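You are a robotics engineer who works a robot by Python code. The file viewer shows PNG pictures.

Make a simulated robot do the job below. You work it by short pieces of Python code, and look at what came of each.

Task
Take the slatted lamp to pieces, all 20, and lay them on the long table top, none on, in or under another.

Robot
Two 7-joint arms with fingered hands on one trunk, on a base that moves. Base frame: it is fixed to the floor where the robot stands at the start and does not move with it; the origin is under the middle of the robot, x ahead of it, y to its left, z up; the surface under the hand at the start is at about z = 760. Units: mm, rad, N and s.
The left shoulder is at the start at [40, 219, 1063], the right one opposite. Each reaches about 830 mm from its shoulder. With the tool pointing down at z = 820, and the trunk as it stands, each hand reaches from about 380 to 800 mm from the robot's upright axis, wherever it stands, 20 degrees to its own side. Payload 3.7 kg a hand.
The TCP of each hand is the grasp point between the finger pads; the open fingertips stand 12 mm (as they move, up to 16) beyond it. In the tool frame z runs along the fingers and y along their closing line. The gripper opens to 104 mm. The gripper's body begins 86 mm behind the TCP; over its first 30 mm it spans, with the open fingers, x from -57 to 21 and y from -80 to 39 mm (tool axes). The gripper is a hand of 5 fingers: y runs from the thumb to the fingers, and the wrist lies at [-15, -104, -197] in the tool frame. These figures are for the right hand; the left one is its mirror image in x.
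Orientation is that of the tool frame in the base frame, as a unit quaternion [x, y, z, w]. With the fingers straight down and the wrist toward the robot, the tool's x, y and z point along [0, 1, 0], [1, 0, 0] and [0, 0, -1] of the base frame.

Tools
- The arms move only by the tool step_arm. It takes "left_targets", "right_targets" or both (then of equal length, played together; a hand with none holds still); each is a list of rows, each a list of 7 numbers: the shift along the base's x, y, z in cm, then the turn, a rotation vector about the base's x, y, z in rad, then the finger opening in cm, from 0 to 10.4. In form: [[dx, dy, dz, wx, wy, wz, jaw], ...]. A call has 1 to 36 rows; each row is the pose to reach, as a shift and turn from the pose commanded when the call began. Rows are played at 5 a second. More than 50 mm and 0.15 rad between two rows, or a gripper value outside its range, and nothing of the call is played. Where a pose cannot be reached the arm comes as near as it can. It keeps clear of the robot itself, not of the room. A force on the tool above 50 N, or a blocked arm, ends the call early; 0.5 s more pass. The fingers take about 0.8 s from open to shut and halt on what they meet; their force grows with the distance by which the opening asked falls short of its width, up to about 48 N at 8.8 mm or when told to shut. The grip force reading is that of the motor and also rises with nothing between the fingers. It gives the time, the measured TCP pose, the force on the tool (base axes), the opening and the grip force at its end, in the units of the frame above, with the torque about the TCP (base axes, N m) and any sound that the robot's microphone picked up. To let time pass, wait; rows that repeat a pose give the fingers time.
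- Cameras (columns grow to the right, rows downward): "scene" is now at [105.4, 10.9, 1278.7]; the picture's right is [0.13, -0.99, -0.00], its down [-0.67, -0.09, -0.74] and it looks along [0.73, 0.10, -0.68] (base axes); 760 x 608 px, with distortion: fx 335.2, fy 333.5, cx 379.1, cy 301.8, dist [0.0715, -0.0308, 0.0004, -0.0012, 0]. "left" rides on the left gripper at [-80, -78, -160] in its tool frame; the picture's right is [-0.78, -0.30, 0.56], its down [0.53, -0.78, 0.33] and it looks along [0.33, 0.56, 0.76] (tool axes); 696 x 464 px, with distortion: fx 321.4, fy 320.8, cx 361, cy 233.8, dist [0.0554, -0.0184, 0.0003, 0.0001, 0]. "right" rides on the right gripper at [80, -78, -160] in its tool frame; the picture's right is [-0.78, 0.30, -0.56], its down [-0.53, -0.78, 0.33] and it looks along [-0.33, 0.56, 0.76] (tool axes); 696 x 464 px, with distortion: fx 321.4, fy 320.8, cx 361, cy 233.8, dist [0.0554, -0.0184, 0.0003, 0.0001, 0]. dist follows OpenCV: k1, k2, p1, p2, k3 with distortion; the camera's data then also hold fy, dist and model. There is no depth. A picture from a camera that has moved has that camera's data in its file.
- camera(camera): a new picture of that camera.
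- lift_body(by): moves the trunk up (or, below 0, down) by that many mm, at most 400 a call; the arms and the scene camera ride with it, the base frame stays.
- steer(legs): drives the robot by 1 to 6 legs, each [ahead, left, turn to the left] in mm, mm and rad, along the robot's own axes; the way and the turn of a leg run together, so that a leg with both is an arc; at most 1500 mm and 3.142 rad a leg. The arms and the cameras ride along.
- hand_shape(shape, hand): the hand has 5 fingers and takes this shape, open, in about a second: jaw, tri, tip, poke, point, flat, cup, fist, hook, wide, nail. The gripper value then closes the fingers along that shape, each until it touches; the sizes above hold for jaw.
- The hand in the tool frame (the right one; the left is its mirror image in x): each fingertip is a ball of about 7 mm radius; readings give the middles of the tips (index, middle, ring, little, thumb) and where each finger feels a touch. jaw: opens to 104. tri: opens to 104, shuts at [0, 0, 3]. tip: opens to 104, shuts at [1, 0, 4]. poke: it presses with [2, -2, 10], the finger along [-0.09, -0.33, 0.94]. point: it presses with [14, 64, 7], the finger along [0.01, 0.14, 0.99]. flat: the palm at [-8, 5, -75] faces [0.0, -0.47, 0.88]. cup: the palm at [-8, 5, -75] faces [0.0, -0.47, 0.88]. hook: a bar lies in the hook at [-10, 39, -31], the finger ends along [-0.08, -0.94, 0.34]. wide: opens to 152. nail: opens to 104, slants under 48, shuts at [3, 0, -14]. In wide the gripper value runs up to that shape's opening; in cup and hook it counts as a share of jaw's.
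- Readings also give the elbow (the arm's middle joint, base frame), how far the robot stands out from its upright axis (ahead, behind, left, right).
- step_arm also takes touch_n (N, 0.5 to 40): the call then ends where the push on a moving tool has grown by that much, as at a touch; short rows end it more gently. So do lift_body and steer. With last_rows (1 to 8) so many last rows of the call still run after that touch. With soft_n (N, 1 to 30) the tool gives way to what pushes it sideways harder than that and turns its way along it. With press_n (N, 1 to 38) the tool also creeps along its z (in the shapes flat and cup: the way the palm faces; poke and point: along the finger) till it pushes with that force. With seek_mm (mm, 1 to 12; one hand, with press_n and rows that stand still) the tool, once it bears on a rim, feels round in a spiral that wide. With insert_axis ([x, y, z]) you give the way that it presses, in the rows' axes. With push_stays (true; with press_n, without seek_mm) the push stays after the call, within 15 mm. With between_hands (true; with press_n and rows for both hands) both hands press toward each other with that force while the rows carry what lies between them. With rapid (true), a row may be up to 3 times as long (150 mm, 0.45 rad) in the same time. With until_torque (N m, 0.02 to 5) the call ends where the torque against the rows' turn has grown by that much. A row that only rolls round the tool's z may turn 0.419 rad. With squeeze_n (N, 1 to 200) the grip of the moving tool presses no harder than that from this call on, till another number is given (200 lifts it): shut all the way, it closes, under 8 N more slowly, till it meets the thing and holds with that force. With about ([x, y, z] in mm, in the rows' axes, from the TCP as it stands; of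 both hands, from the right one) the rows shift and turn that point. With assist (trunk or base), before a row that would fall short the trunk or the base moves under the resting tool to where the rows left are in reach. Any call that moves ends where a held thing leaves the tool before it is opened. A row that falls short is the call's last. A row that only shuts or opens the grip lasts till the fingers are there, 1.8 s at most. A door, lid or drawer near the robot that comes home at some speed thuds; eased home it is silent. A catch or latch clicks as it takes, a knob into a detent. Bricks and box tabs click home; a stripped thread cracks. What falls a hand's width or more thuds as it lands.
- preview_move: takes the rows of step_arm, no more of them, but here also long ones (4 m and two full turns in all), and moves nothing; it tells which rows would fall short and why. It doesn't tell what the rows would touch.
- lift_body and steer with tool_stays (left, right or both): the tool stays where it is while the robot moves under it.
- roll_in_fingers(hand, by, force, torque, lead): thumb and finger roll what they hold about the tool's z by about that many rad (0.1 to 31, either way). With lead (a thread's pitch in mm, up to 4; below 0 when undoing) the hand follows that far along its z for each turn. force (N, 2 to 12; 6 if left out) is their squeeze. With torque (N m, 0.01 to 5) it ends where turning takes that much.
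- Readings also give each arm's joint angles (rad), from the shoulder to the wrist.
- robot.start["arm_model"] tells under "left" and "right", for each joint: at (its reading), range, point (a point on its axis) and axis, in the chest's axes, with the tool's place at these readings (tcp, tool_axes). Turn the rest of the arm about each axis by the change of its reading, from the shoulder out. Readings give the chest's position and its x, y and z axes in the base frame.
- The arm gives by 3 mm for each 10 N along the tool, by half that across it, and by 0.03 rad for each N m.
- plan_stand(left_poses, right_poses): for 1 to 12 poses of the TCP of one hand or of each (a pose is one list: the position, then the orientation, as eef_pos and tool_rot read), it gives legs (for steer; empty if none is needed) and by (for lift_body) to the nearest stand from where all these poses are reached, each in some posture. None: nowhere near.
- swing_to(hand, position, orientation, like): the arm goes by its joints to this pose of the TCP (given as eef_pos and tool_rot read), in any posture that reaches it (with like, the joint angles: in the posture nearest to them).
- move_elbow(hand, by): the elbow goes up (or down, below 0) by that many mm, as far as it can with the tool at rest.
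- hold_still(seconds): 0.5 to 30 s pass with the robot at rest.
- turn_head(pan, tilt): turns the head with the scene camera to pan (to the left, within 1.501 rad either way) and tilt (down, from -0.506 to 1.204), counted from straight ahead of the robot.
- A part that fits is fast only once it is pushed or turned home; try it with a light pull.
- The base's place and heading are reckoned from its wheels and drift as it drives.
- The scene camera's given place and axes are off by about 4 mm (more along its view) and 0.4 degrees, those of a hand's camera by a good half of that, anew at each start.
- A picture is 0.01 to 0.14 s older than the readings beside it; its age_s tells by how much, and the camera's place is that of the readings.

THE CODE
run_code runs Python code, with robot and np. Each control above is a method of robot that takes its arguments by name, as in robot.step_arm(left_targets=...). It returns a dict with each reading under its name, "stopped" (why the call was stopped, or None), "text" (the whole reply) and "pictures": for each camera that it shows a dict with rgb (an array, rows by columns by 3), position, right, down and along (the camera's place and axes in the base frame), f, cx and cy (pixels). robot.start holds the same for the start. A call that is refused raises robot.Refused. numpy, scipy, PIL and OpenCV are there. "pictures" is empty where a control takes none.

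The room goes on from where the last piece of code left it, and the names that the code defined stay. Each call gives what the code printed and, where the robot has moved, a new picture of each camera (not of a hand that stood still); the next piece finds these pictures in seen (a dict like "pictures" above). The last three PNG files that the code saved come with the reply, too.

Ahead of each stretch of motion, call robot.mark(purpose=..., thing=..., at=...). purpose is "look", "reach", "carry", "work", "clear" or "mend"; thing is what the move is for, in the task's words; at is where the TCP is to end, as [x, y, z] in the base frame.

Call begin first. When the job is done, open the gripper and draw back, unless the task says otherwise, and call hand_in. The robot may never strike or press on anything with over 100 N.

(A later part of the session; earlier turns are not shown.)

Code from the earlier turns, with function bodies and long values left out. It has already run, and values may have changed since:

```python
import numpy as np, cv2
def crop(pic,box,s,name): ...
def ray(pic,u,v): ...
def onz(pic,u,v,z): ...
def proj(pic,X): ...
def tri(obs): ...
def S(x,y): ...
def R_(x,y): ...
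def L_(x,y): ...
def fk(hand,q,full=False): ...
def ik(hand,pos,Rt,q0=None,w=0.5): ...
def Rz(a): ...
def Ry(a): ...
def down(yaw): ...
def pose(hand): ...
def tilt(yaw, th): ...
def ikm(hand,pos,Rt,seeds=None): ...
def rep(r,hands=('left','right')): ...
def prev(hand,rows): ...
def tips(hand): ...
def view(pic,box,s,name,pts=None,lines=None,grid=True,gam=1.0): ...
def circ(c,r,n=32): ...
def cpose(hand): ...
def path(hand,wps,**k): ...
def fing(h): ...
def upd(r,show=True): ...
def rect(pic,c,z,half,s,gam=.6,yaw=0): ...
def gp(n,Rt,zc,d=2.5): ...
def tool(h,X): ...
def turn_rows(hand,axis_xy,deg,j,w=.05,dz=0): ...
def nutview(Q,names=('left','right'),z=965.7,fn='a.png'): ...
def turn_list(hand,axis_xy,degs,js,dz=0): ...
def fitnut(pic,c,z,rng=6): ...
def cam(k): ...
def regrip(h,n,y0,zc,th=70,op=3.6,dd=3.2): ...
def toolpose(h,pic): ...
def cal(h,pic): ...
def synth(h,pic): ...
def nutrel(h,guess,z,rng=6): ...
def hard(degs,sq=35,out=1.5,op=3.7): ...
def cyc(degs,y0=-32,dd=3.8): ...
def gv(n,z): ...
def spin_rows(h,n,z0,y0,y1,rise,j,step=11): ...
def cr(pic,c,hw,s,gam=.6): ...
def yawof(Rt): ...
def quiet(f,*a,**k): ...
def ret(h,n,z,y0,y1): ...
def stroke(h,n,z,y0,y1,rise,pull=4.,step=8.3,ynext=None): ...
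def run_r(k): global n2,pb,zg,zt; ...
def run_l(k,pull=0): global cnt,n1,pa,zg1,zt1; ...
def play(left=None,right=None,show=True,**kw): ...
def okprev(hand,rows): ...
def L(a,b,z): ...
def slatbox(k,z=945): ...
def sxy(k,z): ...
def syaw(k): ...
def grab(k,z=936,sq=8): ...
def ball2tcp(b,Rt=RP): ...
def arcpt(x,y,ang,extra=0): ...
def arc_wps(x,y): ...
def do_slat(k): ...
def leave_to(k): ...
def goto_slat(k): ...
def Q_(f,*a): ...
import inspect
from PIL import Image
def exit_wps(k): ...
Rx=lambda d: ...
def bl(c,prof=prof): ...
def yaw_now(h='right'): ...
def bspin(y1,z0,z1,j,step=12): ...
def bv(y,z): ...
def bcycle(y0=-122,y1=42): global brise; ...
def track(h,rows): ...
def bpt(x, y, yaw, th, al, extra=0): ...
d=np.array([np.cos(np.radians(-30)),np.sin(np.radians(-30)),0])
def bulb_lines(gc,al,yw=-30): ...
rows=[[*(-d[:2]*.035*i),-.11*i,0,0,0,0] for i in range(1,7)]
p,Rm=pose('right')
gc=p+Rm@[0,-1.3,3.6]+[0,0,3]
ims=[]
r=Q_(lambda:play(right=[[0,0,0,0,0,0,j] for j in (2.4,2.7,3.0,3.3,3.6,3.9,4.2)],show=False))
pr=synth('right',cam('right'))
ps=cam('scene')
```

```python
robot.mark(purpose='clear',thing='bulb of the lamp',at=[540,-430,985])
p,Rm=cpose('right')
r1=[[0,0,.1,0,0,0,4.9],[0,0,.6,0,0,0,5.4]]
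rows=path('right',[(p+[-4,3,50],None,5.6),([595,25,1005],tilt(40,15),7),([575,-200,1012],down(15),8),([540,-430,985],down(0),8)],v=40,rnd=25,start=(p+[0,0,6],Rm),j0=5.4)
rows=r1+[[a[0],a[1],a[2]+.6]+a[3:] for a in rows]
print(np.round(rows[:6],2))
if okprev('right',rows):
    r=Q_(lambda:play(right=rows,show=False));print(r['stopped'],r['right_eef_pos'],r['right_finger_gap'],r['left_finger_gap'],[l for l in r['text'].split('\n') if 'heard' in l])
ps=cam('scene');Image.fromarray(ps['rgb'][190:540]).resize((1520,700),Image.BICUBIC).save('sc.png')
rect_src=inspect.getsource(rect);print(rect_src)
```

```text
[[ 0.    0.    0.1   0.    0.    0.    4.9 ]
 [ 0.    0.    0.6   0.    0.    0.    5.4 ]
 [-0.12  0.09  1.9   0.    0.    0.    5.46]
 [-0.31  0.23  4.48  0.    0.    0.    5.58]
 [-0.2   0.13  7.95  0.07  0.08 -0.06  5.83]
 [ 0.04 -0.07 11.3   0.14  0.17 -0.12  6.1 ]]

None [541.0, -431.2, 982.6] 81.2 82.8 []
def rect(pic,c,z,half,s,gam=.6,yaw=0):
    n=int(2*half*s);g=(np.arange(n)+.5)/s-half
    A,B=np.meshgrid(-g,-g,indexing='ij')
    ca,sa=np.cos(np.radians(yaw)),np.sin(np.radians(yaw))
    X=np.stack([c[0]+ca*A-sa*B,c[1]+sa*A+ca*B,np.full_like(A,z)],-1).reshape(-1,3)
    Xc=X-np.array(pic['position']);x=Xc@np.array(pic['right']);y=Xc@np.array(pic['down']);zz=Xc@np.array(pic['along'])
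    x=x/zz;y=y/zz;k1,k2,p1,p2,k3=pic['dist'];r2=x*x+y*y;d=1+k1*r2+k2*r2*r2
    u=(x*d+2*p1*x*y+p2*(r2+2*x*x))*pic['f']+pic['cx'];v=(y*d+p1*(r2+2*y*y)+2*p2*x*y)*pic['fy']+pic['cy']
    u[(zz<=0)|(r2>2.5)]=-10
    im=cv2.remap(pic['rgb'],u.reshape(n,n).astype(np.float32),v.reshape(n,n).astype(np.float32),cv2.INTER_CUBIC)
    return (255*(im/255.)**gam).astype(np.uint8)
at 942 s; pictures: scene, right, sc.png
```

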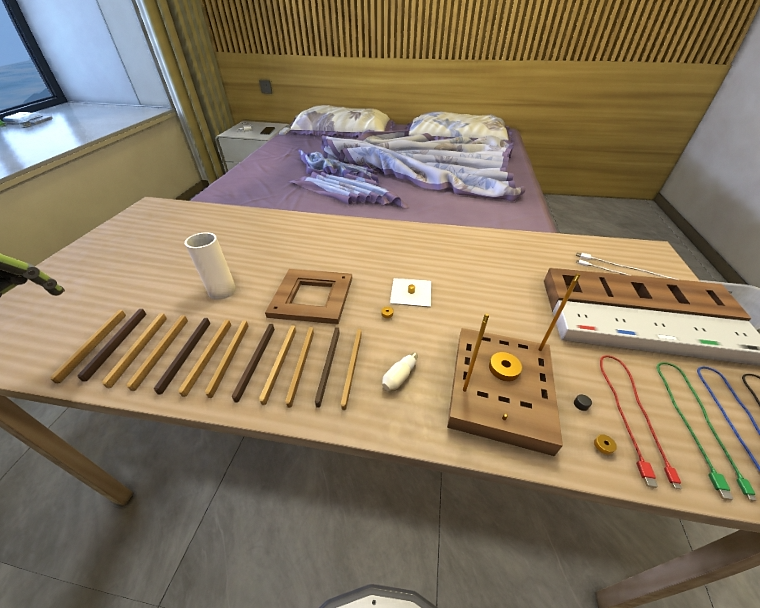

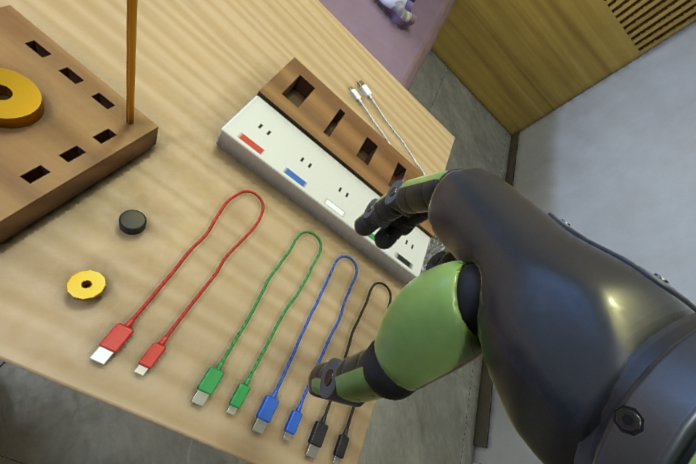

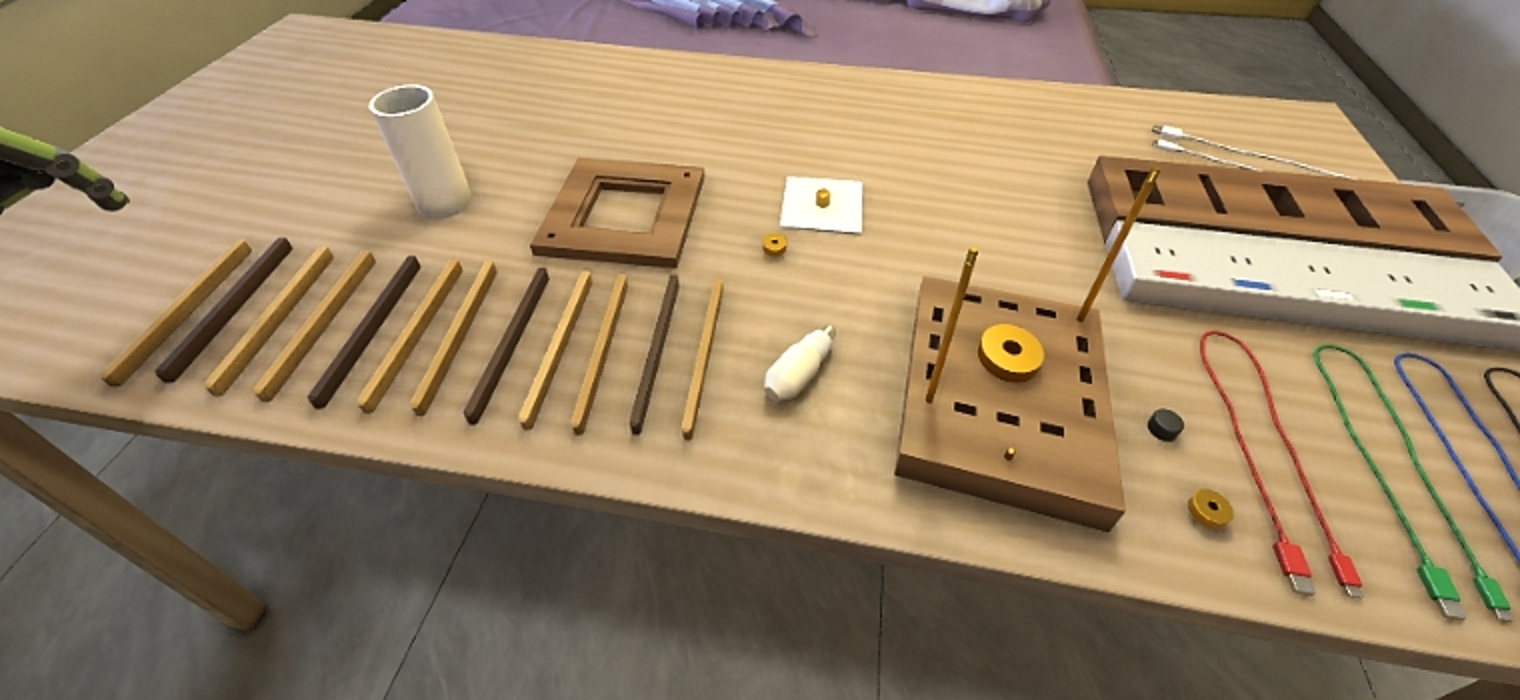

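```python
a=cam('scene');r=robot.hold_still(seconds=2);b=cam('scene')
print(r['stopped'],[l for l in r['text'].split('\n') if 'heard' in l],r['left_contact_force'],r['right_contact_force'])
def cen(p):
    s=p['rgb'][345:400,375:425].astype(float);m=(s[...,2]>175)&(s.min(-1)>175);yy,xx=np.nonzero(m);return xx.mean().round(2),yy.mean().round(2),m.sum()
print(cen(ps),cen(a),cen(b))
im=rect(b,[680,100],764,580,1.4,gam=.9)[400:1160]
Image.fromarray(im).save('top.png')
Image.fromarray(robot.start['pictures']['scene']['rgb']).resize((1140,912)).save('start.png')
```

```text
None [] [0.2, 0.1, -0.4] [0.5, -1.1, 0.0]
(np.float64(23.02), np.float64(24.42), np.int64(470)) (np.float64(23.07), np.float64(24.4), np.int64(467)) (np.float64(23.04), np.float64(24.41), np.int64(468))
at 944 s; pictures: scene, top.png, start.png
```

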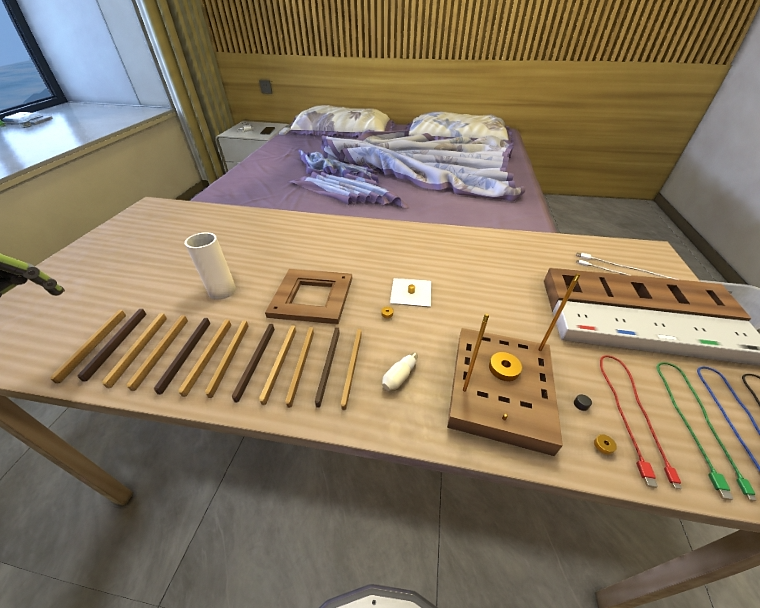

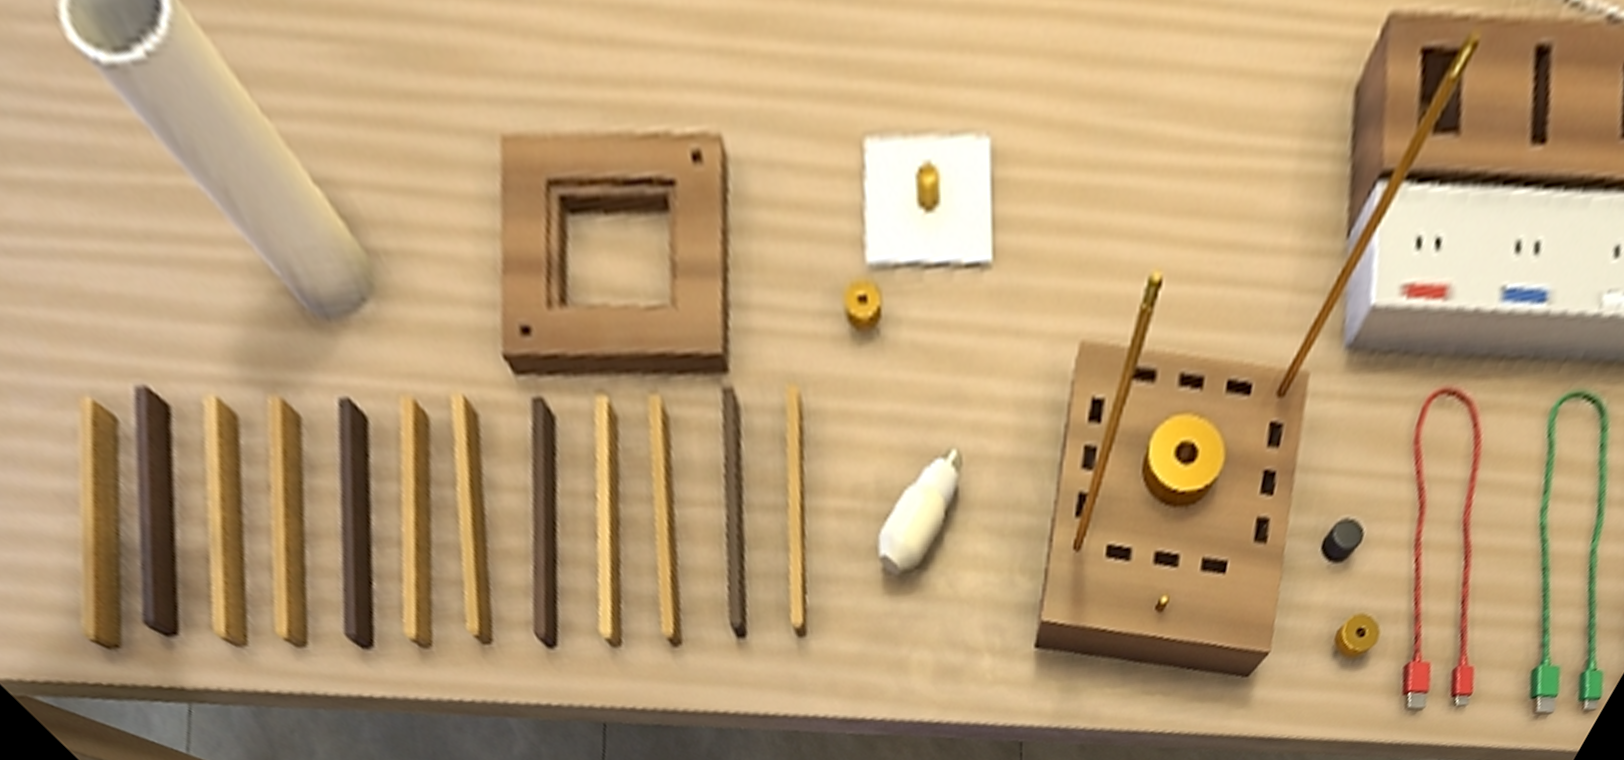

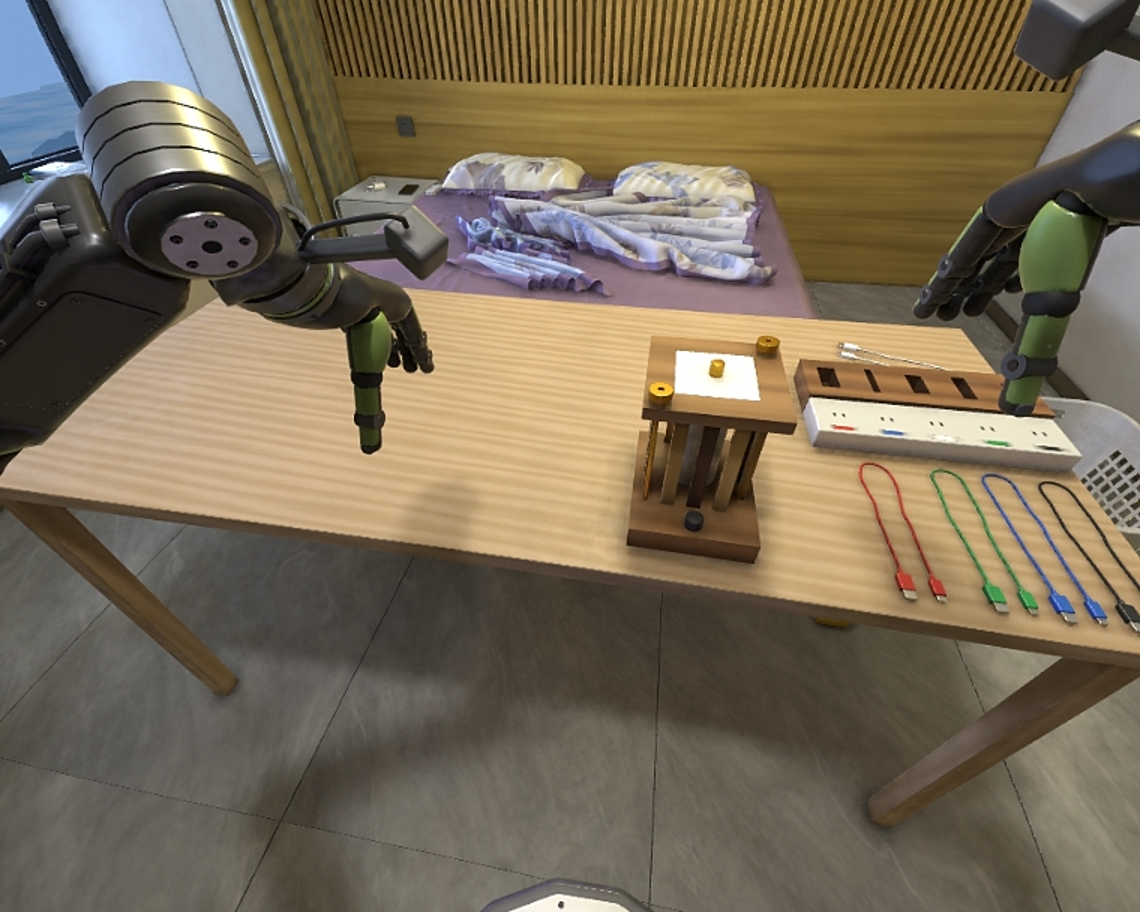

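Request:
hand_in()

```text
Handed in.
```

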